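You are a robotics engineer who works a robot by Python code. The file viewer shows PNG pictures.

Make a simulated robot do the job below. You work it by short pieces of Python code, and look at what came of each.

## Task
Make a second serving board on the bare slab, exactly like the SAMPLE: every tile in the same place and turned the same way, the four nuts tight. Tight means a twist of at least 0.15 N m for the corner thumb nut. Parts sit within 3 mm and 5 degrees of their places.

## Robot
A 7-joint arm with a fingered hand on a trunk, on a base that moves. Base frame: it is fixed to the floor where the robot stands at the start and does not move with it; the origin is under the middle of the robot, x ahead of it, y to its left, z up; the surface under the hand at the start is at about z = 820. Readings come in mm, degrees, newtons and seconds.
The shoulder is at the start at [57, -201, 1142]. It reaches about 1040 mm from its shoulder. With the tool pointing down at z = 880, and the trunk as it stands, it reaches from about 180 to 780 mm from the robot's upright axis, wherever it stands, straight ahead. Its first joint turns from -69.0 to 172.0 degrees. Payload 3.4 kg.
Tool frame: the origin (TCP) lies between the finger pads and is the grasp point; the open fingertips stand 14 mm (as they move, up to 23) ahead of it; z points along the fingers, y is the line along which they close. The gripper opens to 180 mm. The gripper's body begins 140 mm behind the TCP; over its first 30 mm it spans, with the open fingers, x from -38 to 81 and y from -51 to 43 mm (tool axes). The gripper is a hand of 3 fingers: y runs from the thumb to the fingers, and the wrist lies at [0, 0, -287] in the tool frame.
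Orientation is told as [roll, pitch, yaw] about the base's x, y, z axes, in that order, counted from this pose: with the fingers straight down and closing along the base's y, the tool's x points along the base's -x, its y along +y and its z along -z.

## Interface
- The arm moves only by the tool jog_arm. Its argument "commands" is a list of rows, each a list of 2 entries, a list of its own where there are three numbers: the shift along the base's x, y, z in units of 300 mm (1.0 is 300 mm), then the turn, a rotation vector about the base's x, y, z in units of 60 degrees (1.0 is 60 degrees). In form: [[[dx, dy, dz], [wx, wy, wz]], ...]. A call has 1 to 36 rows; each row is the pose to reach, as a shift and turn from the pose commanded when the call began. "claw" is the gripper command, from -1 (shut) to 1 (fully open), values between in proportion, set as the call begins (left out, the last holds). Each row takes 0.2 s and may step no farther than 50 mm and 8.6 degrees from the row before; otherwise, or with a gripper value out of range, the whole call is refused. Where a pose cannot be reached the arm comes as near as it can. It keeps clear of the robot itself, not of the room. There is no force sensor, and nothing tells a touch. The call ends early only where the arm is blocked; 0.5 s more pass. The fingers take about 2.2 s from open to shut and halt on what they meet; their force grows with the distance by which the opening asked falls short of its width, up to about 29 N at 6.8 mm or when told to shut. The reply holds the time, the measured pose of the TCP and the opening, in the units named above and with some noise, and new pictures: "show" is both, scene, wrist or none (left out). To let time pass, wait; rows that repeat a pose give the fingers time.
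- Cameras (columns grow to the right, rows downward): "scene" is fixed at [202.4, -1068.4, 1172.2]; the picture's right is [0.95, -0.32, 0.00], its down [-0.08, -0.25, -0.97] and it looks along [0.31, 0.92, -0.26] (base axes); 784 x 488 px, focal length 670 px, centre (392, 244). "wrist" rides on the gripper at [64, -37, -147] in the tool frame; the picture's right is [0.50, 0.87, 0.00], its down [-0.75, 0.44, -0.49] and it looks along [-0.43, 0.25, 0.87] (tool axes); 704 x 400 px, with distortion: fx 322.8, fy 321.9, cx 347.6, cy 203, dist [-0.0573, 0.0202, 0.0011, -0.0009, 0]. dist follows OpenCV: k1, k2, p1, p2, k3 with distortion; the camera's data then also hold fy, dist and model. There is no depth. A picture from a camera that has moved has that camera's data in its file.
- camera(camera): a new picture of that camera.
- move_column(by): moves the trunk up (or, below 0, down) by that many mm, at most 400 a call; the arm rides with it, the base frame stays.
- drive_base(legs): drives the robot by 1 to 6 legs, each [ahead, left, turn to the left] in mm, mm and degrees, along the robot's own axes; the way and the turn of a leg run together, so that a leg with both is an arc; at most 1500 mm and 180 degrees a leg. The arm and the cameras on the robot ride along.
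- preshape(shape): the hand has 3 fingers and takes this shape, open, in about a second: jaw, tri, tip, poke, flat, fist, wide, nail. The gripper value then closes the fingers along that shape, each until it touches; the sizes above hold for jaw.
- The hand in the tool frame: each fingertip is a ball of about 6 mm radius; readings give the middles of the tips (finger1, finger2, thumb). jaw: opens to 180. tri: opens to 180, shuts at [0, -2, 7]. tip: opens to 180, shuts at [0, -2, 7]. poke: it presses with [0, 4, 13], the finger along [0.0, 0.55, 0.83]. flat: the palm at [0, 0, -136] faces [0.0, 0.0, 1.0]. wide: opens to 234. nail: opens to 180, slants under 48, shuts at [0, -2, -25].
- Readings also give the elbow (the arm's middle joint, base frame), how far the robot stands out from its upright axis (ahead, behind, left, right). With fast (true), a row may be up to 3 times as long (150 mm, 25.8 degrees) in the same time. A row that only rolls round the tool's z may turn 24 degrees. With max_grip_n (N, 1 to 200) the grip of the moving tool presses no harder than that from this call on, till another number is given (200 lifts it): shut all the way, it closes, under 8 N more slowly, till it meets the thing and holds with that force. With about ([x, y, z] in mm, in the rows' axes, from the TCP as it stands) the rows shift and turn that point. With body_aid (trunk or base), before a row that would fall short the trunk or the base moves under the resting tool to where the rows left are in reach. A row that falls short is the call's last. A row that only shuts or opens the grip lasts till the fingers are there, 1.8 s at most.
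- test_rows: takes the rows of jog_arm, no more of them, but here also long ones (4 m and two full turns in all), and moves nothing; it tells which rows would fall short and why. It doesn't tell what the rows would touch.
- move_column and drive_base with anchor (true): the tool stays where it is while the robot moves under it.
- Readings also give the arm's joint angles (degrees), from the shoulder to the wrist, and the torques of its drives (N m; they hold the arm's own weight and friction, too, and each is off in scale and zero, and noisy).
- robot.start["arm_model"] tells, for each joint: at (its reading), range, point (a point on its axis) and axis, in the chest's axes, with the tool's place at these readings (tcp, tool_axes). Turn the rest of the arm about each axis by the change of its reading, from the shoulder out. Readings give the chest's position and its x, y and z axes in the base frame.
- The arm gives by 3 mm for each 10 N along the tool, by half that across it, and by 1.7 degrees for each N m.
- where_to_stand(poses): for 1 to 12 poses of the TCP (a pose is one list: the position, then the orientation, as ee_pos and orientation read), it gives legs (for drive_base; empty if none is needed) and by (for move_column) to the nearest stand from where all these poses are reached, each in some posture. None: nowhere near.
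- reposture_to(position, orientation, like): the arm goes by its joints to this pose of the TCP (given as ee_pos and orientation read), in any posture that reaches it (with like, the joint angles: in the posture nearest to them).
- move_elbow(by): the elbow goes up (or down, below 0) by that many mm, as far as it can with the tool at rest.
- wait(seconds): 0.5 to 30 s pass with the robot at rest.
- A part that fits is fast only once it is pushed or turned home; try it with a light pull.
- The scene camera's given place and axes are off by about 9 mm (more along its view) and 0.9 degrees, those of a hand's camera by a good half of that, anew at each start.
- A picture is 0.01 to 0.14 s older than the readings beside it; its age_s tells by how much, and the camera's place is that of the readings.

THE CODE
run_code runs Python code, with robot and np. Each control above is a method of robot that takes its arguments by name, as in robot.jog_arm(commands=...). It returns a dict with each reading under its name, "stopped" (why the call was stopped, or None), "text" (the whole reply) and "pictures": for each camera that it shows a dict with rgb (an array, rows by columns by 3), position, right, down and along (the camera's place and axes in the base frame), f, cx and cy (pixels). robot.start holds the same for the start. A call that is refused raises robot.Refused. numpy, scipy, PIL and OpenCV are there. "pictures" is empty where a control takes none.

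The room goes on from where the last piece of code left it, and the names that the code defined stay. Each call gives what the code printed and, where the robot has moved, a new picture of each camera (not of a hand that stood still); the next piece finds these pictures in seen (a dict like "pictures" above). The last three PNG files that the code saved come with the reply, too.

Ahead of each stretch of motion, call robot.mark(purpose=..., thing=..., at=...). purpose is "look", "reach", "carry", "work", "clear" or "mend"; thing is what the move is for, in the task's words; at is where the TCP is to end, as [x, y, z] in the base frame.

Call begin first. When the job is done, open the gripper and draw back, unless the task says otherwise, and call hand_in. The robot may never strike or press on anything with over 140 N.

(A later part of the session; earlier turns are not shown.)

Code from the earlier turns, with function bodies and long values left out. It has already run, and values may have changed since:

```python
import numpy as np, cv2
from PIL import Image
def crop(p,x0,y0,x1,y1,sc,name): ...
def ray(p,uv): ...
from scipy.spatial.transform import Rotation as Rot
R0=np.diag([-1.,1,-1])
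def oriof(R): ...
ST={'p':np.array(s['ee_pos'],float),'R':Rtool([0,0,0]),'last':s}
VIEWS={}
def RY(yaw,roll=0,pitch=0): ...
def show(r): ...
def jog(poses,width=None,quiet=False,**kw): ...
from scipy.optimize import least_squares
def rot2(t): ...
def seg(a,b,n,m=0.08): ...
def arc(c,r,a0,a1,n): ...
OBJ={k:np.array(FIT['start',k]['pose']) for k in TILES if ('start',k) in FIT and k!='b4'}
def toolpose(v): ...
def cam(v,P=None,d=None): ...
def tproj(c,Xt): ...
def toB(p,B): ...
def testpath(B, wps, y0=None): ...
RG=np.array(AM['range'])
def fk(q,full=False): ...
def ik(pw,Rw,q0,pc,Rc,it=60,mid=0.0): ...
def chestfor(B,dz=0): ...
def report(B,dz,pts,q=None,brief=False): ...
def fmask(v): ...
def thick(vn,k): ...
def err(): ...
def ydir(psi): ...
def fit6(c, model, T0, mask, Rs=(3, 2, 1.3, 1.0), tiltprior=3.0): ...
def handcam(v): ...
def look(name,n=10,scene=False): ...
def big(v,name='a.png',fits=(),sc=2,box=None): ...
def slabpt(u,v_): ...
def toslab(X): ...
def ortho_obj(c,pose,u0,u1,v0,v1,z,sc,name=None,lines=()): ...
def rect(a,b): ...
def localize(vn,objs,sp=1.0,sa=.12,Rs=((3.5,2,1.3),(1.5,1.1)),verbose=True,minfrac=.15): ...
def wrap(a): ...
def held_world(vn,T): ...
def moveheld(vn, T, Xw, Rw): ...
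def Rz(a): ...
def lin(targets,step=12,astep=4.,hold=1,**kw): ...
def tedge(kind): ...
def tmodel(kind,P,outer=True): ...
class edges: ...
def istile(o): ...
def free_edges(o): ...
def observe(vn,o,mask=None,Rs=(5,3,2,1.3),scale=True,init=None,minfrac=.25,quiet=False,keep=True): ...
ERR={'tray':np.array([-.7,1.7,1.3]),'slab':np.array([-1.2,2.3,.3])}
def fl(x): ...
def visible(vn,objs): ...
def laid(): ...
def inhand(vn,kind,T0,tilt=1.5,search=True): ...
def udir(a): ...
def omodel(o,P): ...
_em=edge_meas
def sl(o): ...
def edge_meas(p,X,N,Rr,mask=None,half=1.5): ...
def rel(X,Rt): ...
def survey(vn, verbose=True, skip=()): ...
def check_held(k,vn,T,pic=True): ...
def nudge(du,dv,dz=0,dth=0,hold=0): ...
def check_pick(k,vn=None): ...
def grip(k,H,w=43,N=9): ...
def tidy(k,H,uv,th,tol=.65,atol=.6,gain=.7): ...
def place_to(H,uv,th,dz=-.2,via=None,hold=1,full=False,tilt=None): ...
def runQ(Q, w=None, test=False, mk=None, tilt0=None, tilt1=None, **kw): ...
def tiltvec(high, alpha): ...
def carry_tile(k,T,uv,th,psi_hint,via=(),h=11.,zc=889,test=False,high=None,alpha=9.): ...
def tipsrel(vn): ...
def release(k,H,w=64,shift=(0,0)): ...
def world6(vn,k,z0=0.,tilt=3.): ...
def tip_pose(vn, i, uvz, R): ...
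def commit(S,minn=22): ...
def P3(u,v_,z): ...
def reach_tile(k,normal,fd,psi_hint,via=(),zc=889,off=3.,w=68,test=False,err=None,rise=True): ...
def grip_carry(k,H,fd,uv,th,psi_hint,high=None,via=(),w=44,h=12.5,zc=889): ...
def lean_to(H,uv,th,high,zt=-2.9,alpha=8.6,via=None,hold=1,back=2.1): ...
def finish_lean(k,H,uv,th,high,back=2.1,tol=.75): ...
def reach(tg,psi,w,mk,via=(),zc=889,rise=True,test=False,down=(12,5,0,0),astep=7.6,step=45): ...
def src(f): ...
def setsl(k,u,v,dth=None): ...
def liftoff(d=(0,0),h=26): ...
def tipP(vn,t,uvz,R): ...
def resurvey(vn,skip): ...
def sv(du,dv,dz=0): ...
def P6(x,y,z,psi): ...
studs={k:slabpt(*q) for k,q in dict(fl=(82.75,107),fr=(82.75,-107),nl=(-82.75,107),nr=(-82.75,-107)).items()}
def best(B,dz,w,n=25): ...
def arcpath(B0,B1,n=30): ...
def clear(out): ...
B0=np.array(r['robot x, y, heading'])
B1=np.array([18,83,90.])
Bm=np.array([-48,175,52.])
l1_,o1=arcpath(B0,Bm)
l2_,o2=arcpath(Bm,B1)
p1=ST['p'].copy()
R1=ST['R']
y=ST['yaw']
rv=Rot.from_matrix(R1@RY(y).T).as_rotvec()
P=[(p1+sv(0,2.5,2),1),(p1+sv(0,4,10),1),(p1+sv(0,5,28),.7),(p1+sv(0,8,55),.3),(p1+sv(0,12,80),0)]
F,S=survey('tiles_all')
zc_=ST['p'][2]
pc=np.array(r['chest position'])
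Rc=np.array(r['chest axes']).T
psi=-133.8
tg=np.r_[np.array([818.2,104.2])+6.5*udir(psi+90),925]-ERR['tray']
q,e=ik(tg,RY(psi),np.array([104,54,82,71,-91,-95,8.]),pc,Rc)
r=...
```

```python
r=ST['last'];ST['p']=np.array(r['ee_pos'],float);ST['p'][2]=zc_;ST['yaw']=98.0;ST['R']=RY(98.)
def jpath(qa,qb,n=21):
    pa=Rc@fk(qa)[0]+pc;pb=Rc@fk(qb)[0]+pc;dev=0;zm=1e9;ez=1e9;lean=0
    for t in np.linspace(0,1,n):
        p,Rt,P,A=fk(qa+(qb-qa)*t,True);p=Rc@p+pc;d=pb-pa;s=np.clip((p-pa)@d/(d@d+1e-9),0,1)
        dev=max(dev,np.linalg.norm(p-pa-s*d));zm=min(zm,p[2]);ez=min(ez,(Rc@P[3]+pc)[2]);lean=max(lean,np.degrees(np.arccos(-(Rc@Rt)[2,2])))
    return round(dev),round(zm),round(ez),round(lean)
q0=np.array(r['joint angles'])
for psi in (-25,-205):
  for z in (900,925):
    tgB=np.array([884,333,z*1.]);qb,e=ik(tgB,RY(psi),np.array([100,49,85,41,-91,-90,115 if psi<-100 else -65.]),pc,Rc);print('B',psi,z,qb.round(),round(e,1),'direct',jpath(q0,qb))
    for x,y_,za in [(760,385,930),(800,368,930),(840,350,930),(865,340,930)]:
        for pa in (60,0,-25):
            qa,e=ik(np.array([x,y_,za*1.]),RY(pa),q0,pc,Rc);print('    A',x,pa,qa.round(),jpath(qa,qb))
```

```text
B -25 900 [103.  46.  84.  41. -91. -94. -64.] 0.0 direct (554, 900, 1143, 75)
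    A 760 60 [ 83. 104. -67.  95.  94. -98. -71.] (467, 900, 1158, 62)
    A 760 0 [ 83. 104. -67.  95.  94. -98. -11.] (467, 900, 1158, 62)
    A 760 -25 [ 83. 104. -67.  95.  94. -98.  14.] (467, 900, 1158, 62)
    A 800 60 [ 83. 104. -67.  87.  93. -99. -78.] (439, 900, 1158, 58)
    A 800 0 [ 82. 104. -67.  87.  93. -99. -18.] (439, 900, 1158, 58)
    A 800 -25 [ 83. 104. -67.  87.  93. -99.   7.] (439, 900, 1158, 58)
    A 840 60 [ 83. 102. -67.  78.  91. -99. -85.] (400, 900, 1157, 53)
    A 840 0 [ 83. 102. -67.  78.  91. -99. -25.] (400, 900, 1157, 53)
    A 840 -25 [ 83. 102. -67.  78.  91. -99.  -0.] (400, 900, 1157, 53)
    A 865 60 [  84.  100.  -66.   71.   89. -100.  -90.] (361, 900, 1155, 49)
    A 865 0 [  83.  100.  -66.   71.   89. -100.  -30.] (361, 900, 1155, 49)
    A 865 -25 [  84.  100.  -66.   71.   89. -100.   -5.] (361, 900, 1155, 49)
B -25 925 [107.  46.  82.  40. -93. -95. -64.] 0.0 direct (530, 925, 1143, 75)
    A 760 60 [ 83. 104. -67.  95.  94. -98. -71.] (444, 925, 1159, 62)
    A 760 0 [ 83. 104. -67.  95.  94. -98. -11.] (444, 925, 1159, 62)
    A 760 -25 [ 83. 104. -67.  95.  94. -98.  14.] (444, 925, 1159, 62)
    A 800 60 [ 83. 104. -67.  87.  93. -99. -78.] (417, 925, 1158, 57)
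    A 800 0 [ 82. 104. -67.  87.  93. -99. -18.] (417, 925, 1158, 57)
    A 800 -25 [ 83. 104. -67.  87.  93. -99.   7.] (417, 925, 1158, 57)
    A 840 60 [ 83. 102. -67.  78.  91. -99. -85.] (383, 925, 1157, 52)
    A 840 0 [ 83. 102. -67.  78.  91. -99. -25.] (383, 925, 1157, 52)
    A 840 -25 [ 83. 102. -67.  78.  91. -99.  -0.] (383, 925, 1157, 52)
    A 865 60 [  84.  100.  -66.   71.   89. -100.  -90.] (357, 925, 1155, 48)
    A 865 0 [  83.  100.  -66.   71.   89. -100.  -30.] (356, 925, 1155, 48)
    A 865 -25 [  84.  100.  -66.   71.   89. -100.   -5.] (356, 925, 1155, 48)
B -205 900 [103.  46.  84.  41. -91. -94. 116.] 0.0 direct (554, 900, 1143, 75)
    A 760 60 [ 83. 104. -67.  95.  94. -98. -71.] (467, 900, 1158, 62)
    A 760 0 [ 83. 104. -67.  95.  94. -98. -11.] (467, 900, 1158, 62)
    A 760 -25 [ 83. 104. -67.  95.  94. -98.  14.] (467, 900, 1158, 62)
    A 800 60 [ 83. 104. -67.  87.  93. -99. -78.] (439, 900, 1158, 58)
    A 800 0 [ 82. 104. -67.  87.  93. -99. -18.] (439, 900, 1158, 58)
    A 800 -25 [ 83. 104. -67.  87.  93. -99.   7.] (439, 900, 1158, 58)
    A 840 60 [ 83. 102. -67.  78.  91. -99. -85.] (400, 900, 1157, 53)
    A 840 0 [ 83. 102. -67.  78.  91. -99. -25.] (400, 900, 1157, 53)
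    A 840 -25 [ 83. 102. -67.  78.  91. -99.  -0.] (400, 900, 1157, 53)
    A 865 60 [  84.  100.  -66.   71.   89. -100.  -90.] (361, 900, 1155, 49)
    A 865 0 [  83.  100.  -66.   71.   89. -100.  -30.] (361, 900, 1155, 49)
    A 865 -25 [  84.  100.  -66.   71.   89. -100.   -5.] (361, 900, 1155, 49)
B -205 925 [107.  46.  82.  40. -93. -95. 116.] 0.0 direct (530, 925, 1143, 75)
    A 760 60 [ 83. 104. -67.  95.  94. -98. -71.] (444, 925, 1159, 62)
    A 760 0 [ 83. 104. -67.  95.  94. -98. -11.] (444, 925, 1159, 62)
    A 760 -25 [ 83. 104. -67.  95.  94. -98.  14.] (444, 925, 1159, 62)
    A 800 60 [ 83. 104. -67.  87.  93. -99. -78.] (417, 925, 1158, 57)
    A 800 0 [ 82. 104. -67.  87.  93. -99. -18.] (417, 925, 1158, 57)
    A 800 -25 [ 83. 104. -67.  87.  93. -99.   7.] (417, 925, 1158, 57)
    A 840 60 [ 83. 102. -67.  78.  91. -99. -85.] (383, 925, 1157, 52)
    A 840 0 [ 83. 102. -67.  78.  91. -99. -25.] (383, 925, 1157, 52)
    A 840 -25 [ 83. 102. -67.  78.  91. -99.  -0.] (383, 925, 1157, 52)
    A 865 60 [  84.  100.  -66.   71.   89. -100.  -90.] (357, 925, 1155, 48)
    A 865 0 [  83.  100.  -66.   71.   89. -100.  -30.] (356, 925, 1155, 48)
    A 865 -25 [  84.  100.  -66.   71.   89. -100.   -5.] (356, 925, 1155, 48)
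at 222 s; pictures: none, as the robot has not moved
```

```python
from scipy.optimize import minimize
psi=-204.7;tgB=np.r_[np.array([884,333.])+6.5*udir(psi+90),920]-ERR['tray']
qb,e=ik(tgB,RY(psi),np.array([103,46,84,41,-91,-94,116.]),pc,Rc);print(qb.round(1))
def samples(qa,qb,n=9):
    out=[]
    for t in np.linspace(0,1,n):
        p,Rt,P,A=fk(qa+(qb-qa)*t,True);out.append(np.r_[Rc@p+pc,(Rc@P[3]+pc)[2],-(Rc@Rt)[2,2]])
    return np.array(out)
pa=Rc@fk(q0)[0]+pc
def cost(x):
    qm=np.r_[x,20.];A_=samples(q0,qm);B_=samples(qm,qb);S_=np.vstack([A_,B_])
    L=np.linalg.norm(np.diff(S_[:,:3],axis=0),axis=1).sum()
    pen=np.maximum(0,915-S_[:,2]).max()*10+np.maximum(0,990-S_[:,3]).max()*10+np.maximum(0,8-np.minimum(x-RG[:6,0],RG[:6,1]-x)).sum()*50
    return L+pen+300*(1-S_[:,4]).max()
so=minimize(cost,np.array([62,72,0,55,0,-105.]),method='Nelder-Mead',options=dict(maxfev=900,xatol=.3,fatol=.5))
qm=np.r_[so.x,20.];print(qm.round(1),so.fun,jpath(q0,qm),jpath(qm,qb))
print(np.vstack([samples(q0,qm),samples(qm,qb)]).round(2))
pm,Rm_=fk(qm);pm=Rc@pm+pc;Rm_=Rc@Rm_;print(pm.round(),oriof(Rm_).round(1))
print('model vs reading',pa.round(1),ST['last']['ee_pos'],oriof(Rc@fk(q0)[1]).round(1))
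```

```text
[105.4  46.2  82.4  42.  -92.4 -95.1 114. ]
[  60.8   63.2    0.    36.9    0.  -107.    20. ] 893.8034935323442 (240, 917, 1057, 34) (66, 917, 1057, 32)
[[6.06430e+02 4.28440e+02 9.37730e+02 1.14290e+03 1.00000e+00]
 [6.94930e+02 4.77700e+02 9.96630e+02 1.14910e+03 9.80000e-01]
 [7.72450e+02 5.04210e+02 1.05305e+03 1.15007e+03 9.20000e-01]
 [8.39810e+02 5.07980e+02 1.09411e+03 1.14586e+03 8.70000e-01]
 [8.96770e+02 4.91770e+02 1.11031e+03 1.13666e+03 8.40000e-01]
 [9.40960e+02 4.59950e+02 1.09710e+03 1.12275e+03 8.30000e-01]
 [9.68300e+02 4.17190e+02 1.05560e+03 1.10448e+03 8.50000e-01]
 [9.74690e+02 3.67590e+02 9.92160e+02 1.08232e+03 8.60000e-01]
 [9.58100e+02 3.14460e+02 9.16630e+02 1.05677e+03 8.50000e-01]
 [9.58100e+02 3.14460e+02 9.16630e+02 1.05677e+03 8.50000e-01]
 [9.66550e+02 3.20990e+02 9.46920e+02 1.06816e+03 8.80000e-01]
 [9.70620e+02 3.17610e+02 9.68840e+02 1.08043e+03 9.00000e-01]
 [9.69650e+02 3.08730e+02 9.80020e+02 1.09344e+03 9.20000e-01]
 [9.63100e+02 2.99170e+02 9.80060e+02 1.10719e+03 9.40000e-01]
 [9.50710e+02 2.93340e+02 9.70530e+02 1.12178e+03 9.60000e-01]
 [9.32600e+02 2.94580e+02 9.54470e+02 1.13739e+03 9.80000e-01]
 [9.09330e+02 3.04770e+02 9.35770e+02 1.15428e+03 1.00000e+00]
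 [8.81890e+02 3.24300e+02 9.18450e+02 1.17270e+03 1.00000e+00]]
[958. 314. 917.] [ 13.1 -29.4 -82.8]
model vs reading [606.4 428.4 937.7] [606.8, 432.8, 935.8] [-0.2 -0.2 97.9]
at 222 s; pictures: none, as the robot has not moved
```

```python
def devi(S_):
    pa,pb=S_[0,:3],S_[-1,:3];d=pb-pa;s=np.clip((S_[:,:3]-pa)@d/(d@d+1e-9),0,1);return np.linalg.norm(S_[:,:3]-pa-s[:,None]*d,axis=1).max()
def cost(x):
    qm=np.r_[x,20.];A_=samples(q0,qm);B_=samples(qm,qb);S_=np.vstack([A_,B_])
    L=np.linalg.norm(np.diff(S_[:,:3],axis=0),axis=1).sum()
    pen=np.maximum(0,915-S_[:,2]).max()*10+np.maximum(0,990-S_[:,3]).max()*10+np.maximum(0,8-np.minimum(x-RG[:6,0],RG[:6,1]-x)).sum()*50
    pen+=10*max(0,devi(A_)-150)+10*max(0,devi(B_)-150)
    return L+pen+200*(1-S_[:,4]).max()
for x0 in ([55,72,-20,50,20,-105.],[20,90,0,60,30,-105.],[60,63,-30,40,30,-105.]):
    so=minimize(cost,np.array(x0),method='Powell',options=dict(maxfev=1500,xtol=.3,ftol=1e-3))
    qm=np.r_[so.x,20.];pm,Rm_=fk(qm);pm=Rc@pm+pc;Rm_=Rc@Rm_
    print(qm.round(1),round(so.fun),jpath(q0,qm),jpath(qm,qb),pm.round(),oriof(Rm_).round(1))
```

```text
[  31.6   93.6  -12.2   28.2  119.8 -107.    20. ] 588 (39, 938, 1143, 39) (110, 914, 1102, 39) [847. 350. 945.] [-20.7  33.8 -83. ]
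[  31.9   95.   -12.1   27.4  117.5 -107.    20. ] 589 (40, 938, 1143, 36) (110, 914, 1104, 36) [861. 332. 956.] [-18.5  32.1 -83.5]
[  28.3   95.6  -16.8   26.1  125.4 -107.    20. ] 585 (28, 938, 1143, 38) (107, 915, 1101, 38) [851. 325. 942.] [-22.3  31.3 -86.3]
at 222 s; pictures: none, as the robot has not moved
```

```python
psi=-24.7;tgB=np.r_[np.array([884,333.])+6.5*udir(psi+90),915]-ERR['tray']
qb,e=ik(tgB,RY(psi),np.array([103,46,84,41,-91,-94,-64.]),pc,Rc);print(qb.round(1))
def cost(x):
    qm=np.r_[x,-75.];A_=samples(q0,qm);B_=samples(qm,qb);S_=np.vstack([A_,B_])
    L=np.linalg.norm(np.diff(S_[:,:3],axis=0),axis=1).sum()
    pen=np.maximum(0,910-S_[:,2]).max()*10+np.maximum(0,1000-S_[:,3]).max()*10+np.maximum(0,8-np.minimum(x-RG[:6,0],RG[:6,1]-x)).sum()*50
    pen+=10*max(0,devi(A_)-130)+10*max(0,devi(B_)-130)
    return L+pen+900*(1-S_[:,4]).max()+.3*(abs(qm-q0).sum()+abs(qb-qm).sum())
so=minimize(cost,np.array([31.6,93.6,-12.2,28.2,110,-107.]),method='Powell',options=dict(maxfev=2500,xtol=.3,ftol=1e-4))
qm=np.r_[so.x,-75.];pm,Rm_=fk(qm);pm=Rc@pm+pc;Rm_=Rc@Rm_
print(qm.round(1),round(so.fun),jpath(q0,qm),jpath(qm,qb),pm.round(),oriof(Rm_).round(1))
print(np.vstack([samples(q0,qm),samples(qm,qb)]).round(2).tolist())
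```

```text
[104.7  47.1  82.5  38.5 -91.5 -95.  -63.3]
[  32.7   93.8  -13.4   33.1   99.3 -107.   -75. ] 855 (68, 924, 1143, 19) (115, 909, 1104, 19) [885. 282. 924.] [15.2 11.3 19.7]
[[606.43, 428.44, 937.73, 1142.9, 1.0], [659.7, 429.21, 948.39, 1153.18, 1.0], [708.83, 424.3, 956.88, 1161.26, 1.0], [753.18, 413.89, 962.24, 1167.05, 1.0], [792.25, 398.09, 963.62, 1170.52, 0.99], [825.56, 376.93, 960.48, 1171.74, 0.99], [852.56, 350.48, 952.63, 1170.84, 0.98], [872.67, 318.88, 940.27, 1168.05, 0.96], [885.25, 282.46, 923.99, 1163.64, 0.95], [885.25, 282.46, 923.99, 1163.64, 0.95], [925.11, 300.46, 927.68, 1140.13, 0.97], [960.91, 310.67, 938.23, 1121.58, 0.97], [986.65, 310.67, 947.06, 1109.12, 0.95], [997.43, 304.05, 947.04, 1103.79, 0.95], [990.48, 298.3, 936.59, 1106.55, 0.95], [966.27, 300.51, 921.0, 1118.14, 0.97], [929.23, 313.67, 910.0, 1139.0, 0.99], [887.32, 336.11, 913.45, 1169.05, 1.0]]
at 222 s; pictures: none, as the robot has not moved
```

```python
robot.mark(purpose='reach',thing='light frame bar',at=fl(np.r_[tgB[:2],835]))
try:
    r=robot.reposture_to(position=fl(pm),orientation=fl(oriof(Rm_)),like=[float(x) for x in qm]);show(r);print(r['elbow'],r['chest position'])
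    ST['last']=r;ST['p']=pm.copy();ST['R']=Rm_.copy();ST['yaw']=oriof(Rm_)[2]
    q1=np.array(r['joint angles']);print(jpath(q1,qb))
    if not r['stopped'] and jpath(q1,qb)[0]<190:
        r=robot.reposture_to(position=fl(tgB),orientation=[0.,0.,psi],like=[float(x) for x in qb]);show(r);print(r['elbow'],r['chest position'])
        ST['last']=r;ST['p']=tgB.copy();ST['R']=RY(psi);ST['yaw']=psi
except robot.Refused as ex: print('refused',ex)
```

```text
t 226.8 ee [891.1, 283.0, 923.4] ori [15.5, 11.8, 19.7] err [ 284.3 -149.8  -11.8] w 62.3 stop None
   tips [[32.0, 18.2, 7.8], [-32.6, 19.6, 6.7], [0.2, -36.8, 7.6]] q [-12.3, 97.3, 19.6, 23.3, 109.9, -105.6, -81.1] tau [4.67, 30.96, 1.2, 0.53, -0.26, 0.07, 0.02]
[594.4, 170.1, 1179.3] [22.4, 124.3, 1138.7]
(124, 844, 1069, 19)
t 232.7 ee [887.7, 337.3, 913.0] ori [0.1, 0.0, -24.9] err [  2.4  54.8 -11. ] w 62.3 stop None
   tips [[32.0, 18.2, 7.8], [-32.6, 19.6, 6.7], [0.2, -36.8, 7.6]] q [103.1, 46.9, 79.4, 40.2, -87.3, -96.7, -64.5] tau [13.04, -1.74, -8.34, 1.26, -0.56, 0.08, -0.08]
[527.9, 363.0, 1165.2] [20.8, 125.4, 1139.1]
at 233 s; pictures: scene, wrist
```

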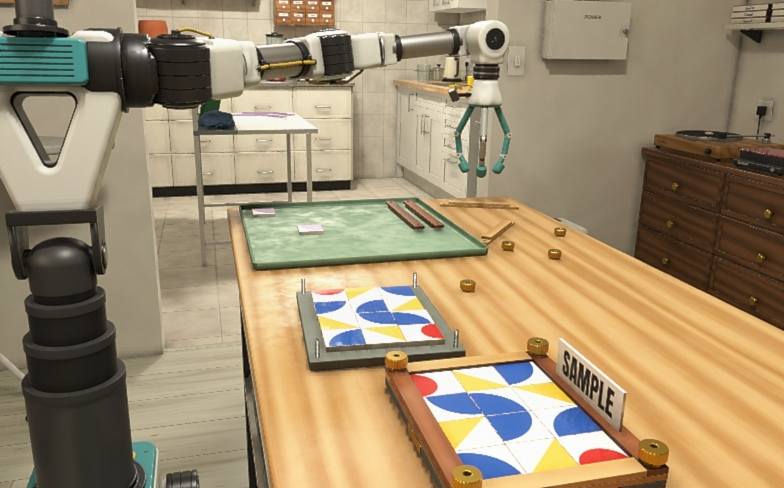

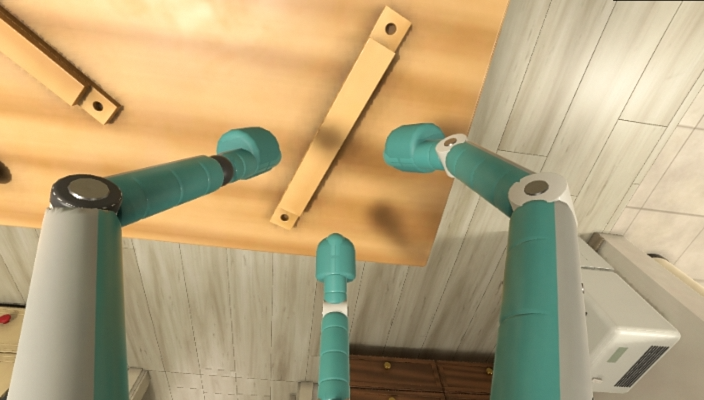

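```python
v=look('h_l2',12);c=cam(v)
OBJ['l2']=np.array([884,333,-24.7])
a=ortho_obj(c,OBJ['l2'],-110,110,-30,30,826.8,5);b=ortho_obj(c,OBJ['l2'],-110,110,-30,30,832.8,5)
Image.fromarray(np.vstack([np.rot90(a,-1),np.rot90(b,-1)])).save('a.png')
crop(v,240,0,460,240,5,'b.png')
```

```text
at 233 s; pictures: a.png, b.png
```

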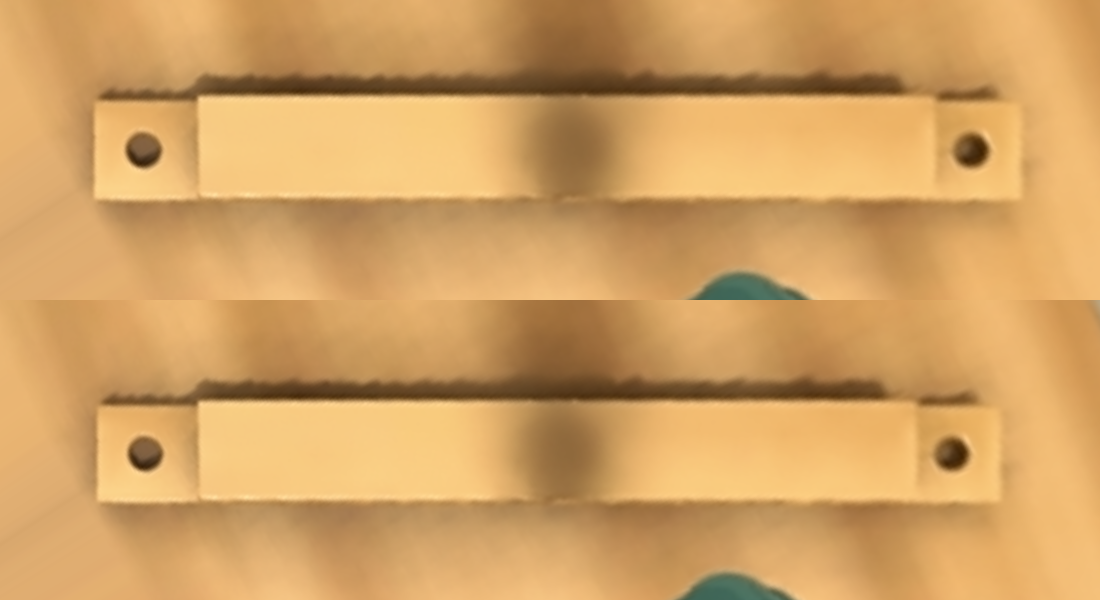

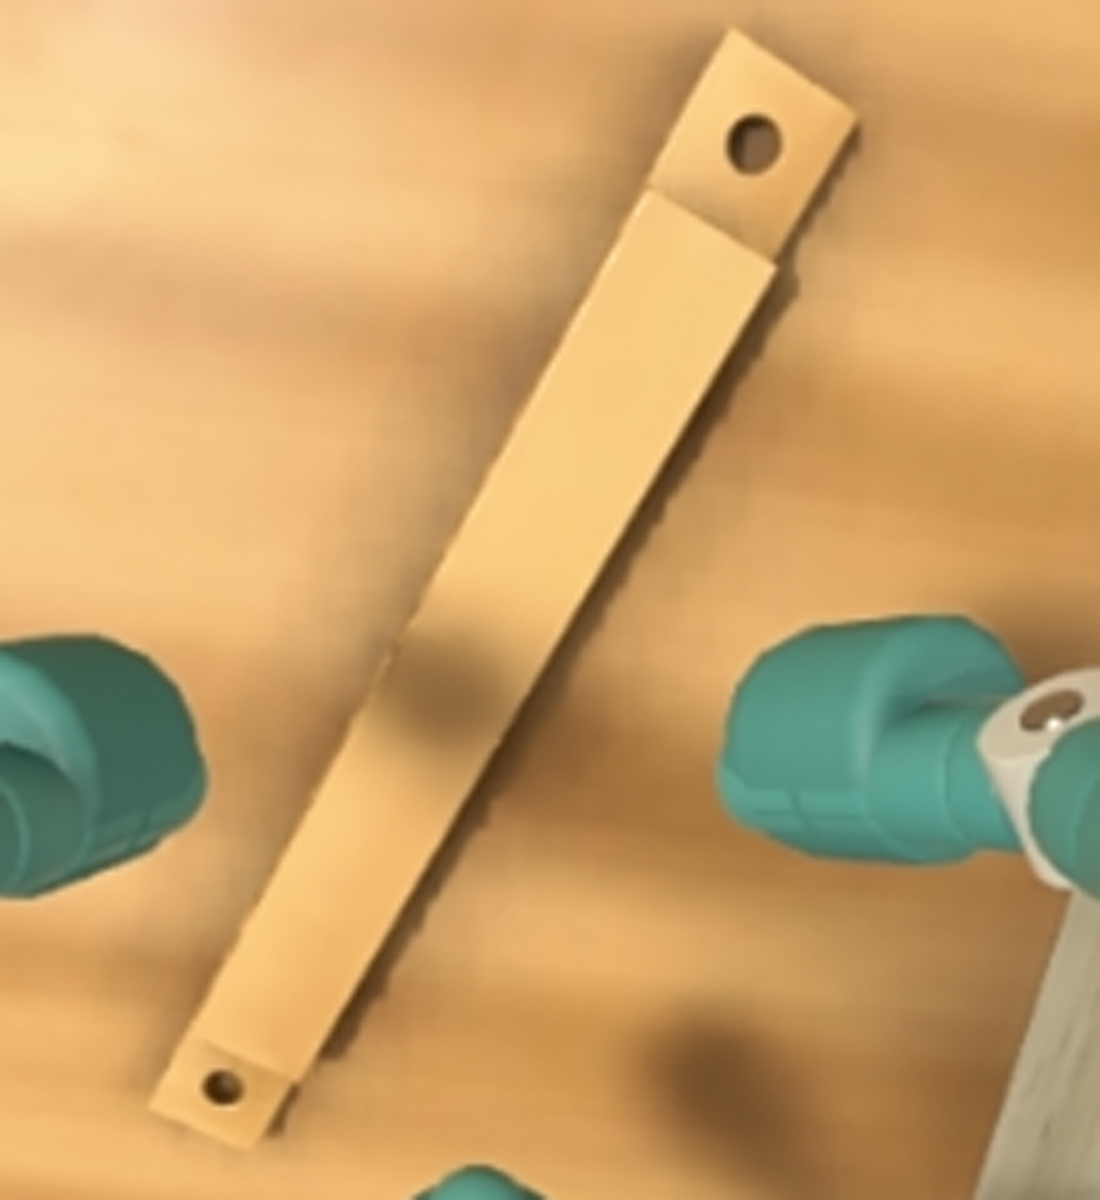

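```python
def barmodel(kind):
    Ms=[];Ns=[];Zs=[];Hs=[]
    def add(mn,z,h): Ms.append(mn[0]);Ns.append(mn[1]);Zs.append(np.full(len(mn[0]),z));Hs.append(np.full(len(mn[0]),h))
    a=82.75 if kind=='l' else 107.;zt=-6. if kind=='l' else 0.;b=71.9 if kind=='l' else a+10;w=9.85
    for s_ in (-1,1): add(arc((s_*a,0),3.5,0,337.5,16),zt,1)
    add(seg((-b,-w),(b,-w),22,.03),0,0);add(seg((b,w),(-b,w),22,.03),0,0)
    if kind=='l':
        for s_ in (-1,1):
            x0,x1=sorted((s_*76,s_*91));add(seg((x0,-w),(x1,-w),3,.1),zt,0);add(seg((x1,w),(x0,w),3,.1),zt,0)
    e=a+9.85;add(seg((e,-w),(e,w),5,.2),zt,0);add(seg((-e,w),(-e,-w),5,.2),zt,0)
    return np.c_[np.vstack(Ms),np.concatenate(Zs)],np.vstack(Ns),np.concatenate(Hs)>0
def RmT(T): return Rot.from_euler('xyz',[T[4],T[5],0],degrees=True).as_matrix()@Rot.from_euler('z',T[3],degrees=True).as_matrix()
def fit3(c,model,T0,mask,Rs=(2.5,1.6,1.1,.9),sig=(99,99,3,99,.7,.7),wh=1.5):
    M,N,hole=model;T0=np.array(T0,float);T=T0.copy();sig=np.array(sig,float)
    for Rr in Rs:
        R=RmT(T);X=M@R.T+T[:3];Nw=N@R[:,:2].T
        off=np.zeros(len(M));ok=np.zeros(len(M),bool);uv=np.zeros((len(M),2))
        for sel,hf in ((hole,.4),(~hole,1.5)):
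            if sel.any():
                with edges(): o,k,u,st=_em(c,X[sel],Nw[sel],Rr,mask,hf)
                off[sel]=o;ok[sel]=k;uv[sel]=u
        if ok.sum()<10: return None
        rr=ray(c,uv[ok]);wt=np.where(hole,wh,1.)[ok]
        def err(T):
            R=RmT(T);o=(c['position']-T[:3])@R;d=rr@R;X=o+d*((M[ok,2]-o[2])/d[:,2])[:,None]
            return ((X[:,:2]-M[ok,:2])*N[ok]).sum(1)
        def res(T):
            e=err(T);fs=.1*Rr+.1;e=np.sign(e)*fs*np.sqrt(np.log1p((e/fs)**2))
            return np.r_[e*wt,(T-T0)/sig*.35]
        T=least_squares(res,T).x
    e=np.zeros(len(M));e[ok]=err(T);good=ok&(abs(e)<.5)
    return dict(T=T,uv=uv,good=good,n=int(good.sum()),N=len(M),rms=float(np.sqrt(np.mean(e[good]**2))),e=e,nh=[int(good[:16].sum()),int(good[16:32].sum())])
BM={k:barmodel(k) for k in 'ld'}
f=fit3(c,BM['l'],[884+1.3,333-.6,832.8,-24.7,0,0],v['mask'],sig=(99,99,1.5,99,.1,.1));print(f['T'].round(2),f['n'],f['N'],f['rms'],f['nh'],f['e'][:32].round(2))
big(v,'a.png',[f],5,(240,0,460,240));print(c['tcp']-ST['p'])
```

```text
[ 8.8531e+02  3.3231e+02  8.3288e+02 -2.4730e+01  1.0000e-02  1.0000e-02] 96 98 0.13214527560069714 [16, 16] [ 0.13  0.06  0.02 -0.03  0.01  0.1   0.08  0.1   0.04 -0.04  0.01  0.03
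  0.03  0.02  0.04  0.05 -0.05 -0.14 -0.11 -0.12 -0.14 -0.12 -0.1  -0.04
 -0.01  0.07 -0.02 -0.17 -0.19 -0.12 -0.14 -0.11]
[ 0.14168648  1.08453044 -0.29299681]
at 233 s; pictures: a.png
```

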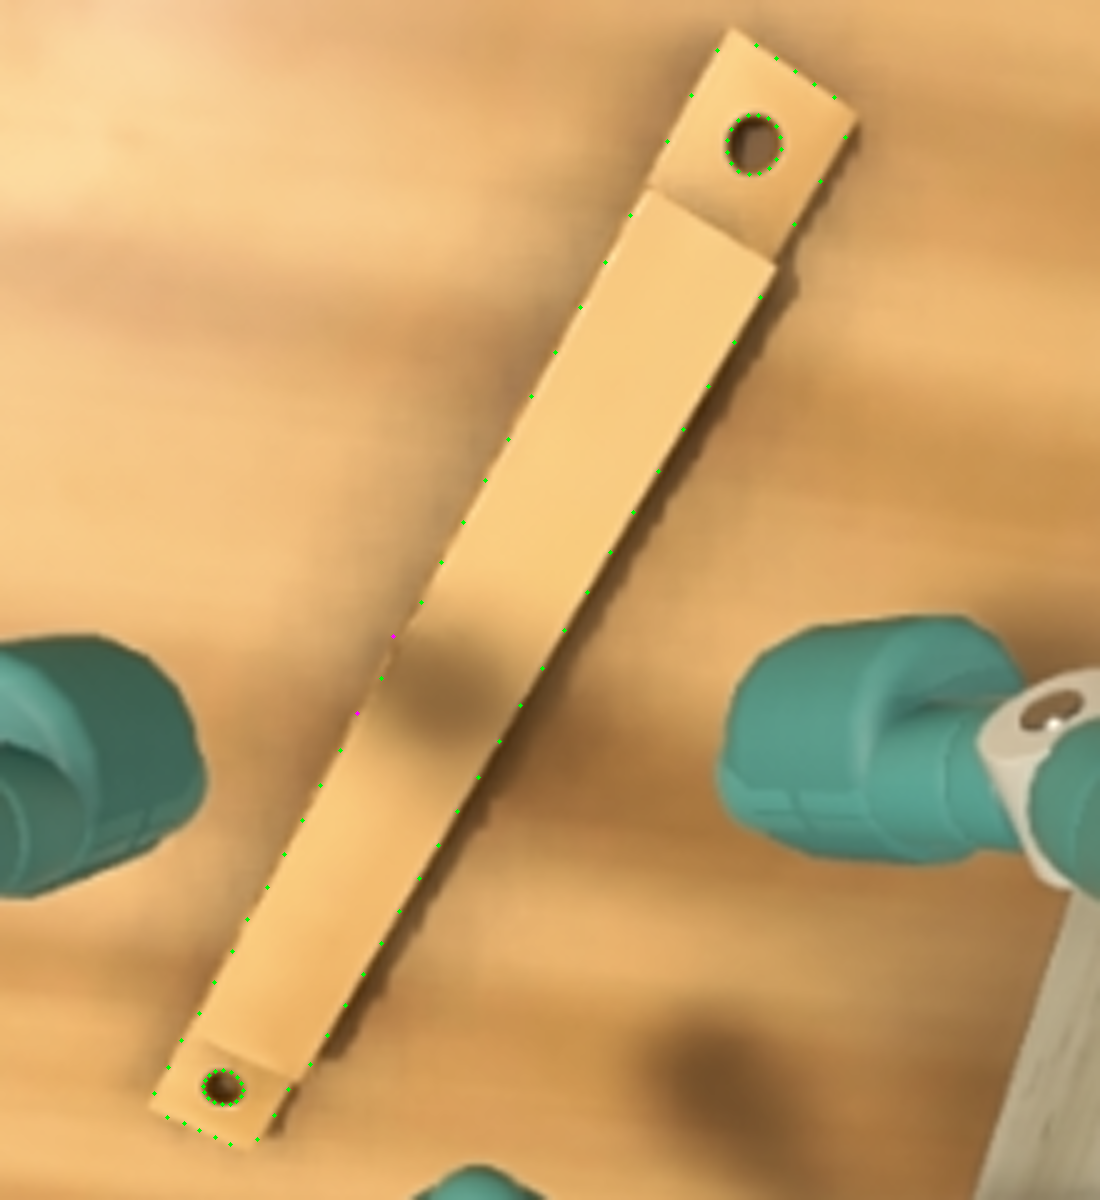

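```python
def bar_inhand(vn,kind,T0,sig=(99,99,3,99,.7,.7),Rs=(2.5,1.6,1.1,.9)):
    v=VIEWS[vn];f=fit3(handcam(v),BM[kind],T0,v['mask'],sig=sig,Rs=Rs);print('bar in hand',f['T'].round(2).tolist(),f['n'],f['N'],f['nh'],round(f['rms'],2));return f
def toH(vn,X,th):
    c=cam(VIEWS[vn]);RH=c['Rt']@R0;return np.r_[RH.T@(np.array(X)-c['tcp']),wrap(th-np.degrees(np.arctan2(RH[1,0],RH[0,0]))),0,0]
Tb=f['T'].copy();OBJ['l2']=Tb[[0,1,3]]
e=c['tcp']-ST['p'];yo=wrap(oriof(c['Rt'])[2]-ST['yaw']);psi=ST['yaw']+wrap(Tb[3]-yo-ST['yaw'])
tg=np.r_[Tb[:2]+6*udir(Tb[3]+90),Tb[2]+3.0]-e
robot.mark(purpose='reach',thing='light frame bar',at=fl(tg))
r=jog([(tg+[0,0,d],RY(psi)) for d in (66,44,24,12,5,0,0)],width=45);ST['yaw']=psi
v=look('pk_l2',10);Hb=bar_inhand('pk_l2','l',toH('pk_l2',Tb[:3],Tb[3]),sig=(99,99,3,99,.2,.2),Rs=(3.5,2.5,1.5,1,.9));big(v,'a.png',[Hb])
```

```text
t 234.4 ee [886.9, 334.6, 837.6] ori [0.0, 0.0, -24.9] err [-0.8 -2.1  1.4] w 45.0 stop None
   tips [[25.1, 14.3, 7.2], [-25.3, 14.5, 6.6], [0.0, -28.7, 7.0]] q [93.5, 46.6, 86.4, 41.6, -83.1, -91.9, -65.2] tau [14.04, 2.72, -8.43, 1.42, -0.55, 0.25, 0.11]
bar in hand [-1.18, -3.64, -3.59, 0.15, 0.03, 0.06] 91 98 [16, 16] 0.09
at 234 s; pictures: scene, wrist, a.png
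```

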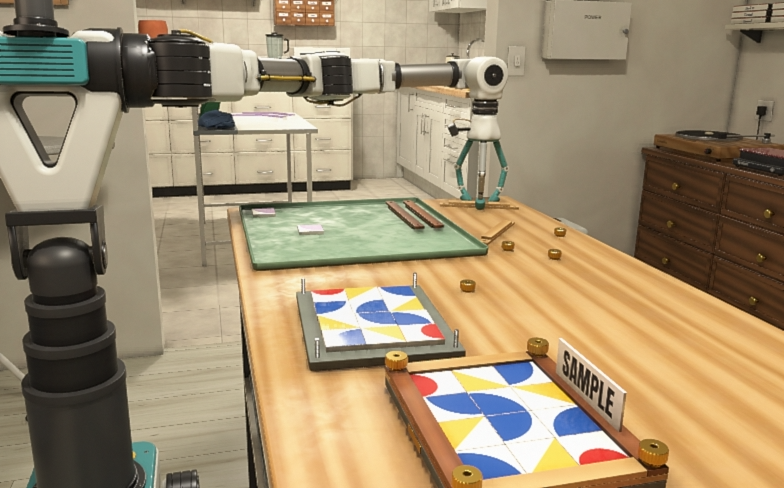

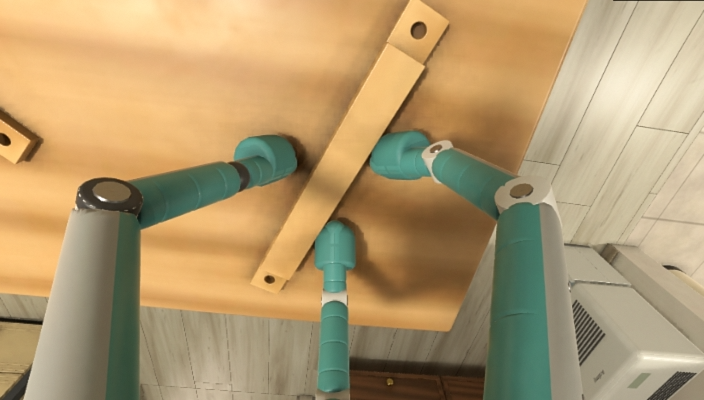

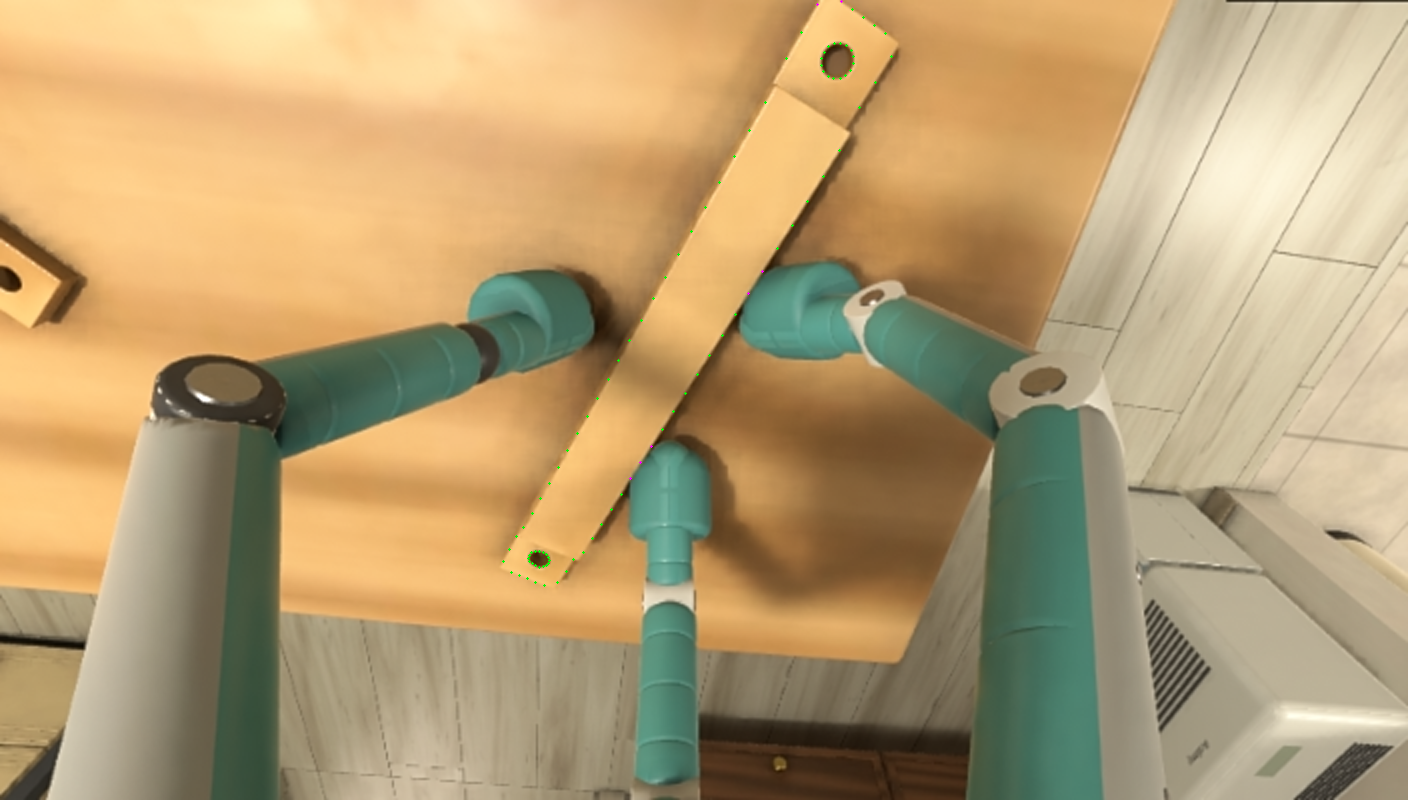

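```python
r=jog([(ST['p'],ST['R'])],width=23,max_grip_n=10)
v=look('g_l2',10);T0=Hb['T'].copy();T0[1]=-5.5;Hb=bar_inhand('g_l2','l',T0,sig=(99,99,2,99,.7,.7),Rs=(3.5,2.5,1.5,1,.9));big(v,'a.png',[Hb])
t=np.array(r['fingertips'])@R0;L=(t[:,:2]-Hb['T'][:2])@rot2(Hb['T'][3]);print('pad depth',(16-abs(L[:,1])).round(1))
```

```text
t 235.8 ee [888.0, 333.4, 834.5] ori [0.1, 0.0, -24.9] err [ 0.3 -3.3 -1.7] w 24.9 stop None
   tips [[6.6, 6.9, 4.2], [-6.1, 7.9, 3.9], [0.2, -19.4, 6.9]] q [93.4, 46.7, 86.5, 41.6, -83.0, -91.8, -65.2] tau [13.84, 3.14, -8.82, 2.54, -0.69, 0.12, 0.01]
bar in hand [-1.03, -5.58, -1.66, -0.08, 1.06, 0.35] 80 98 [16, 16] 0.18
pad depth [3.5 2.5 2.2]
at 236 s; pictures: scene, wrist, a.png
```

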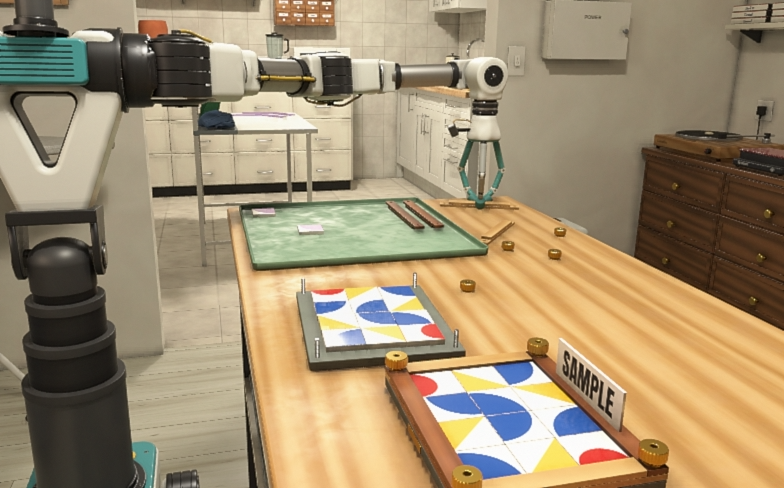

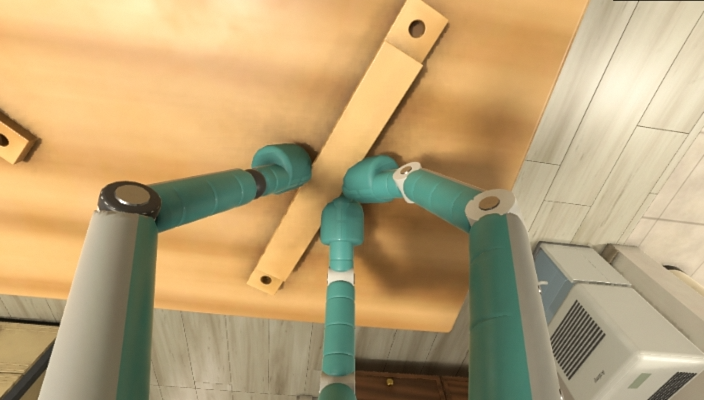

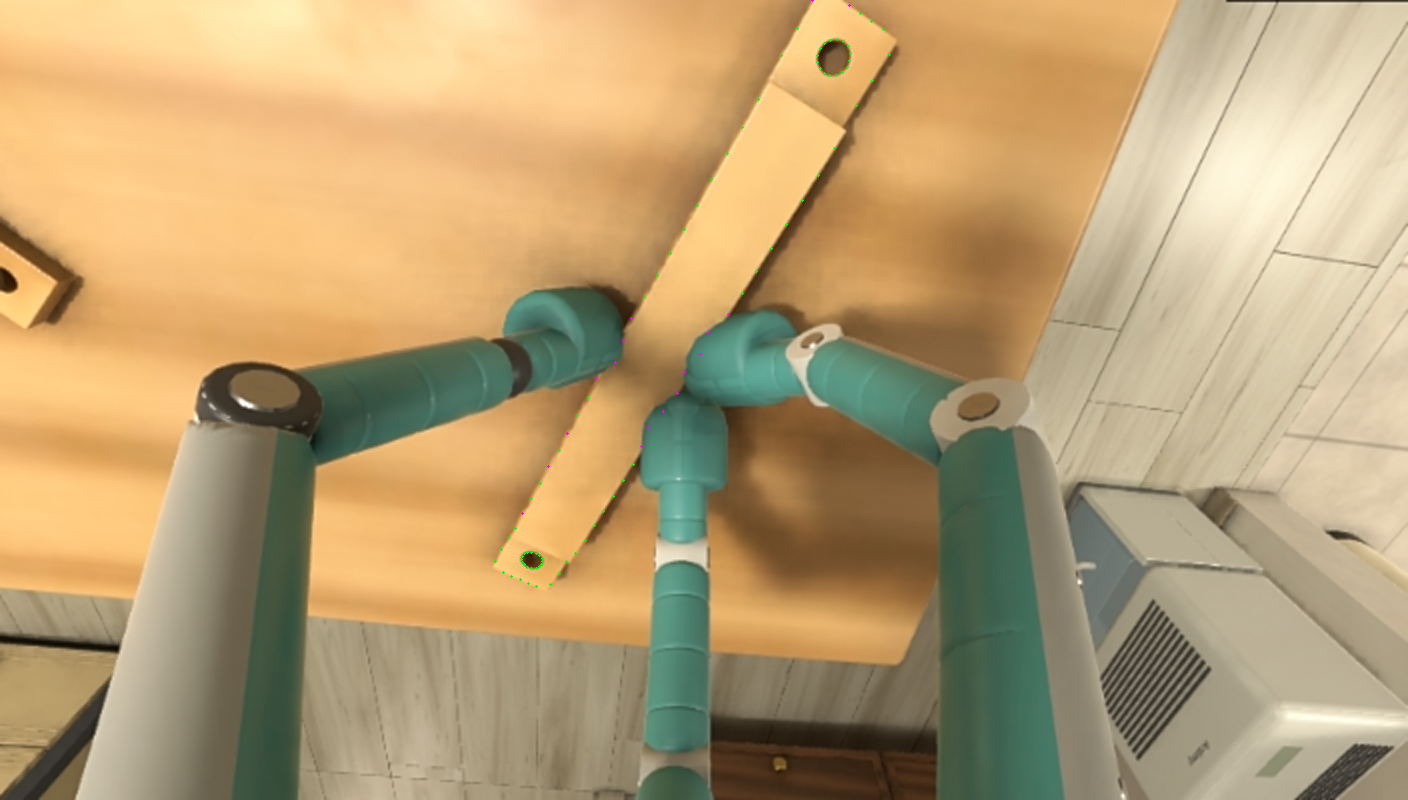

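```python
p0=ST['p'].copy();robot.mark(purpose='carry',thing='light frame bar',at=fl(np.r_[slabpt(0,101.5),845]))
r=jog([(p0+[0,0,d],ST['R']) for d in (4,11,20,32)])
v=look('lf_l2',10);Hb=bar_inhand('lf_l2','l',Hb['T'],sig=(99,99,3,99,4,3),Rs=(4,3,2,1.5,1,.9));big(v,'a.png',[Hb],4,(200,0,500,320))
```

```text
t 237.3 ee [885.5, 336.0, 868.8] ori [0.1, 0.0, -24.9] err [-2.2 -0.7  0.6] w 24.8 stop None
   tips [[7.7, 8.7, 4.7], [-7.0, 8.7, 4.1], [-0.2, -19.9, 6.3]] q [97.5, 46.2, 84.0, 42.2, -85.4, -93.6, -65.4] tau [14.57, 0.98, -8.73, 1.16, -0.67, 0.08, 0.05]
bar in hand [-0.92, -5.95, -1.41, 0.4, 2.97, 0.72] 72 98 [16, 12] 0.15
at 237 s; pictures: scene, wrist, a.png
```

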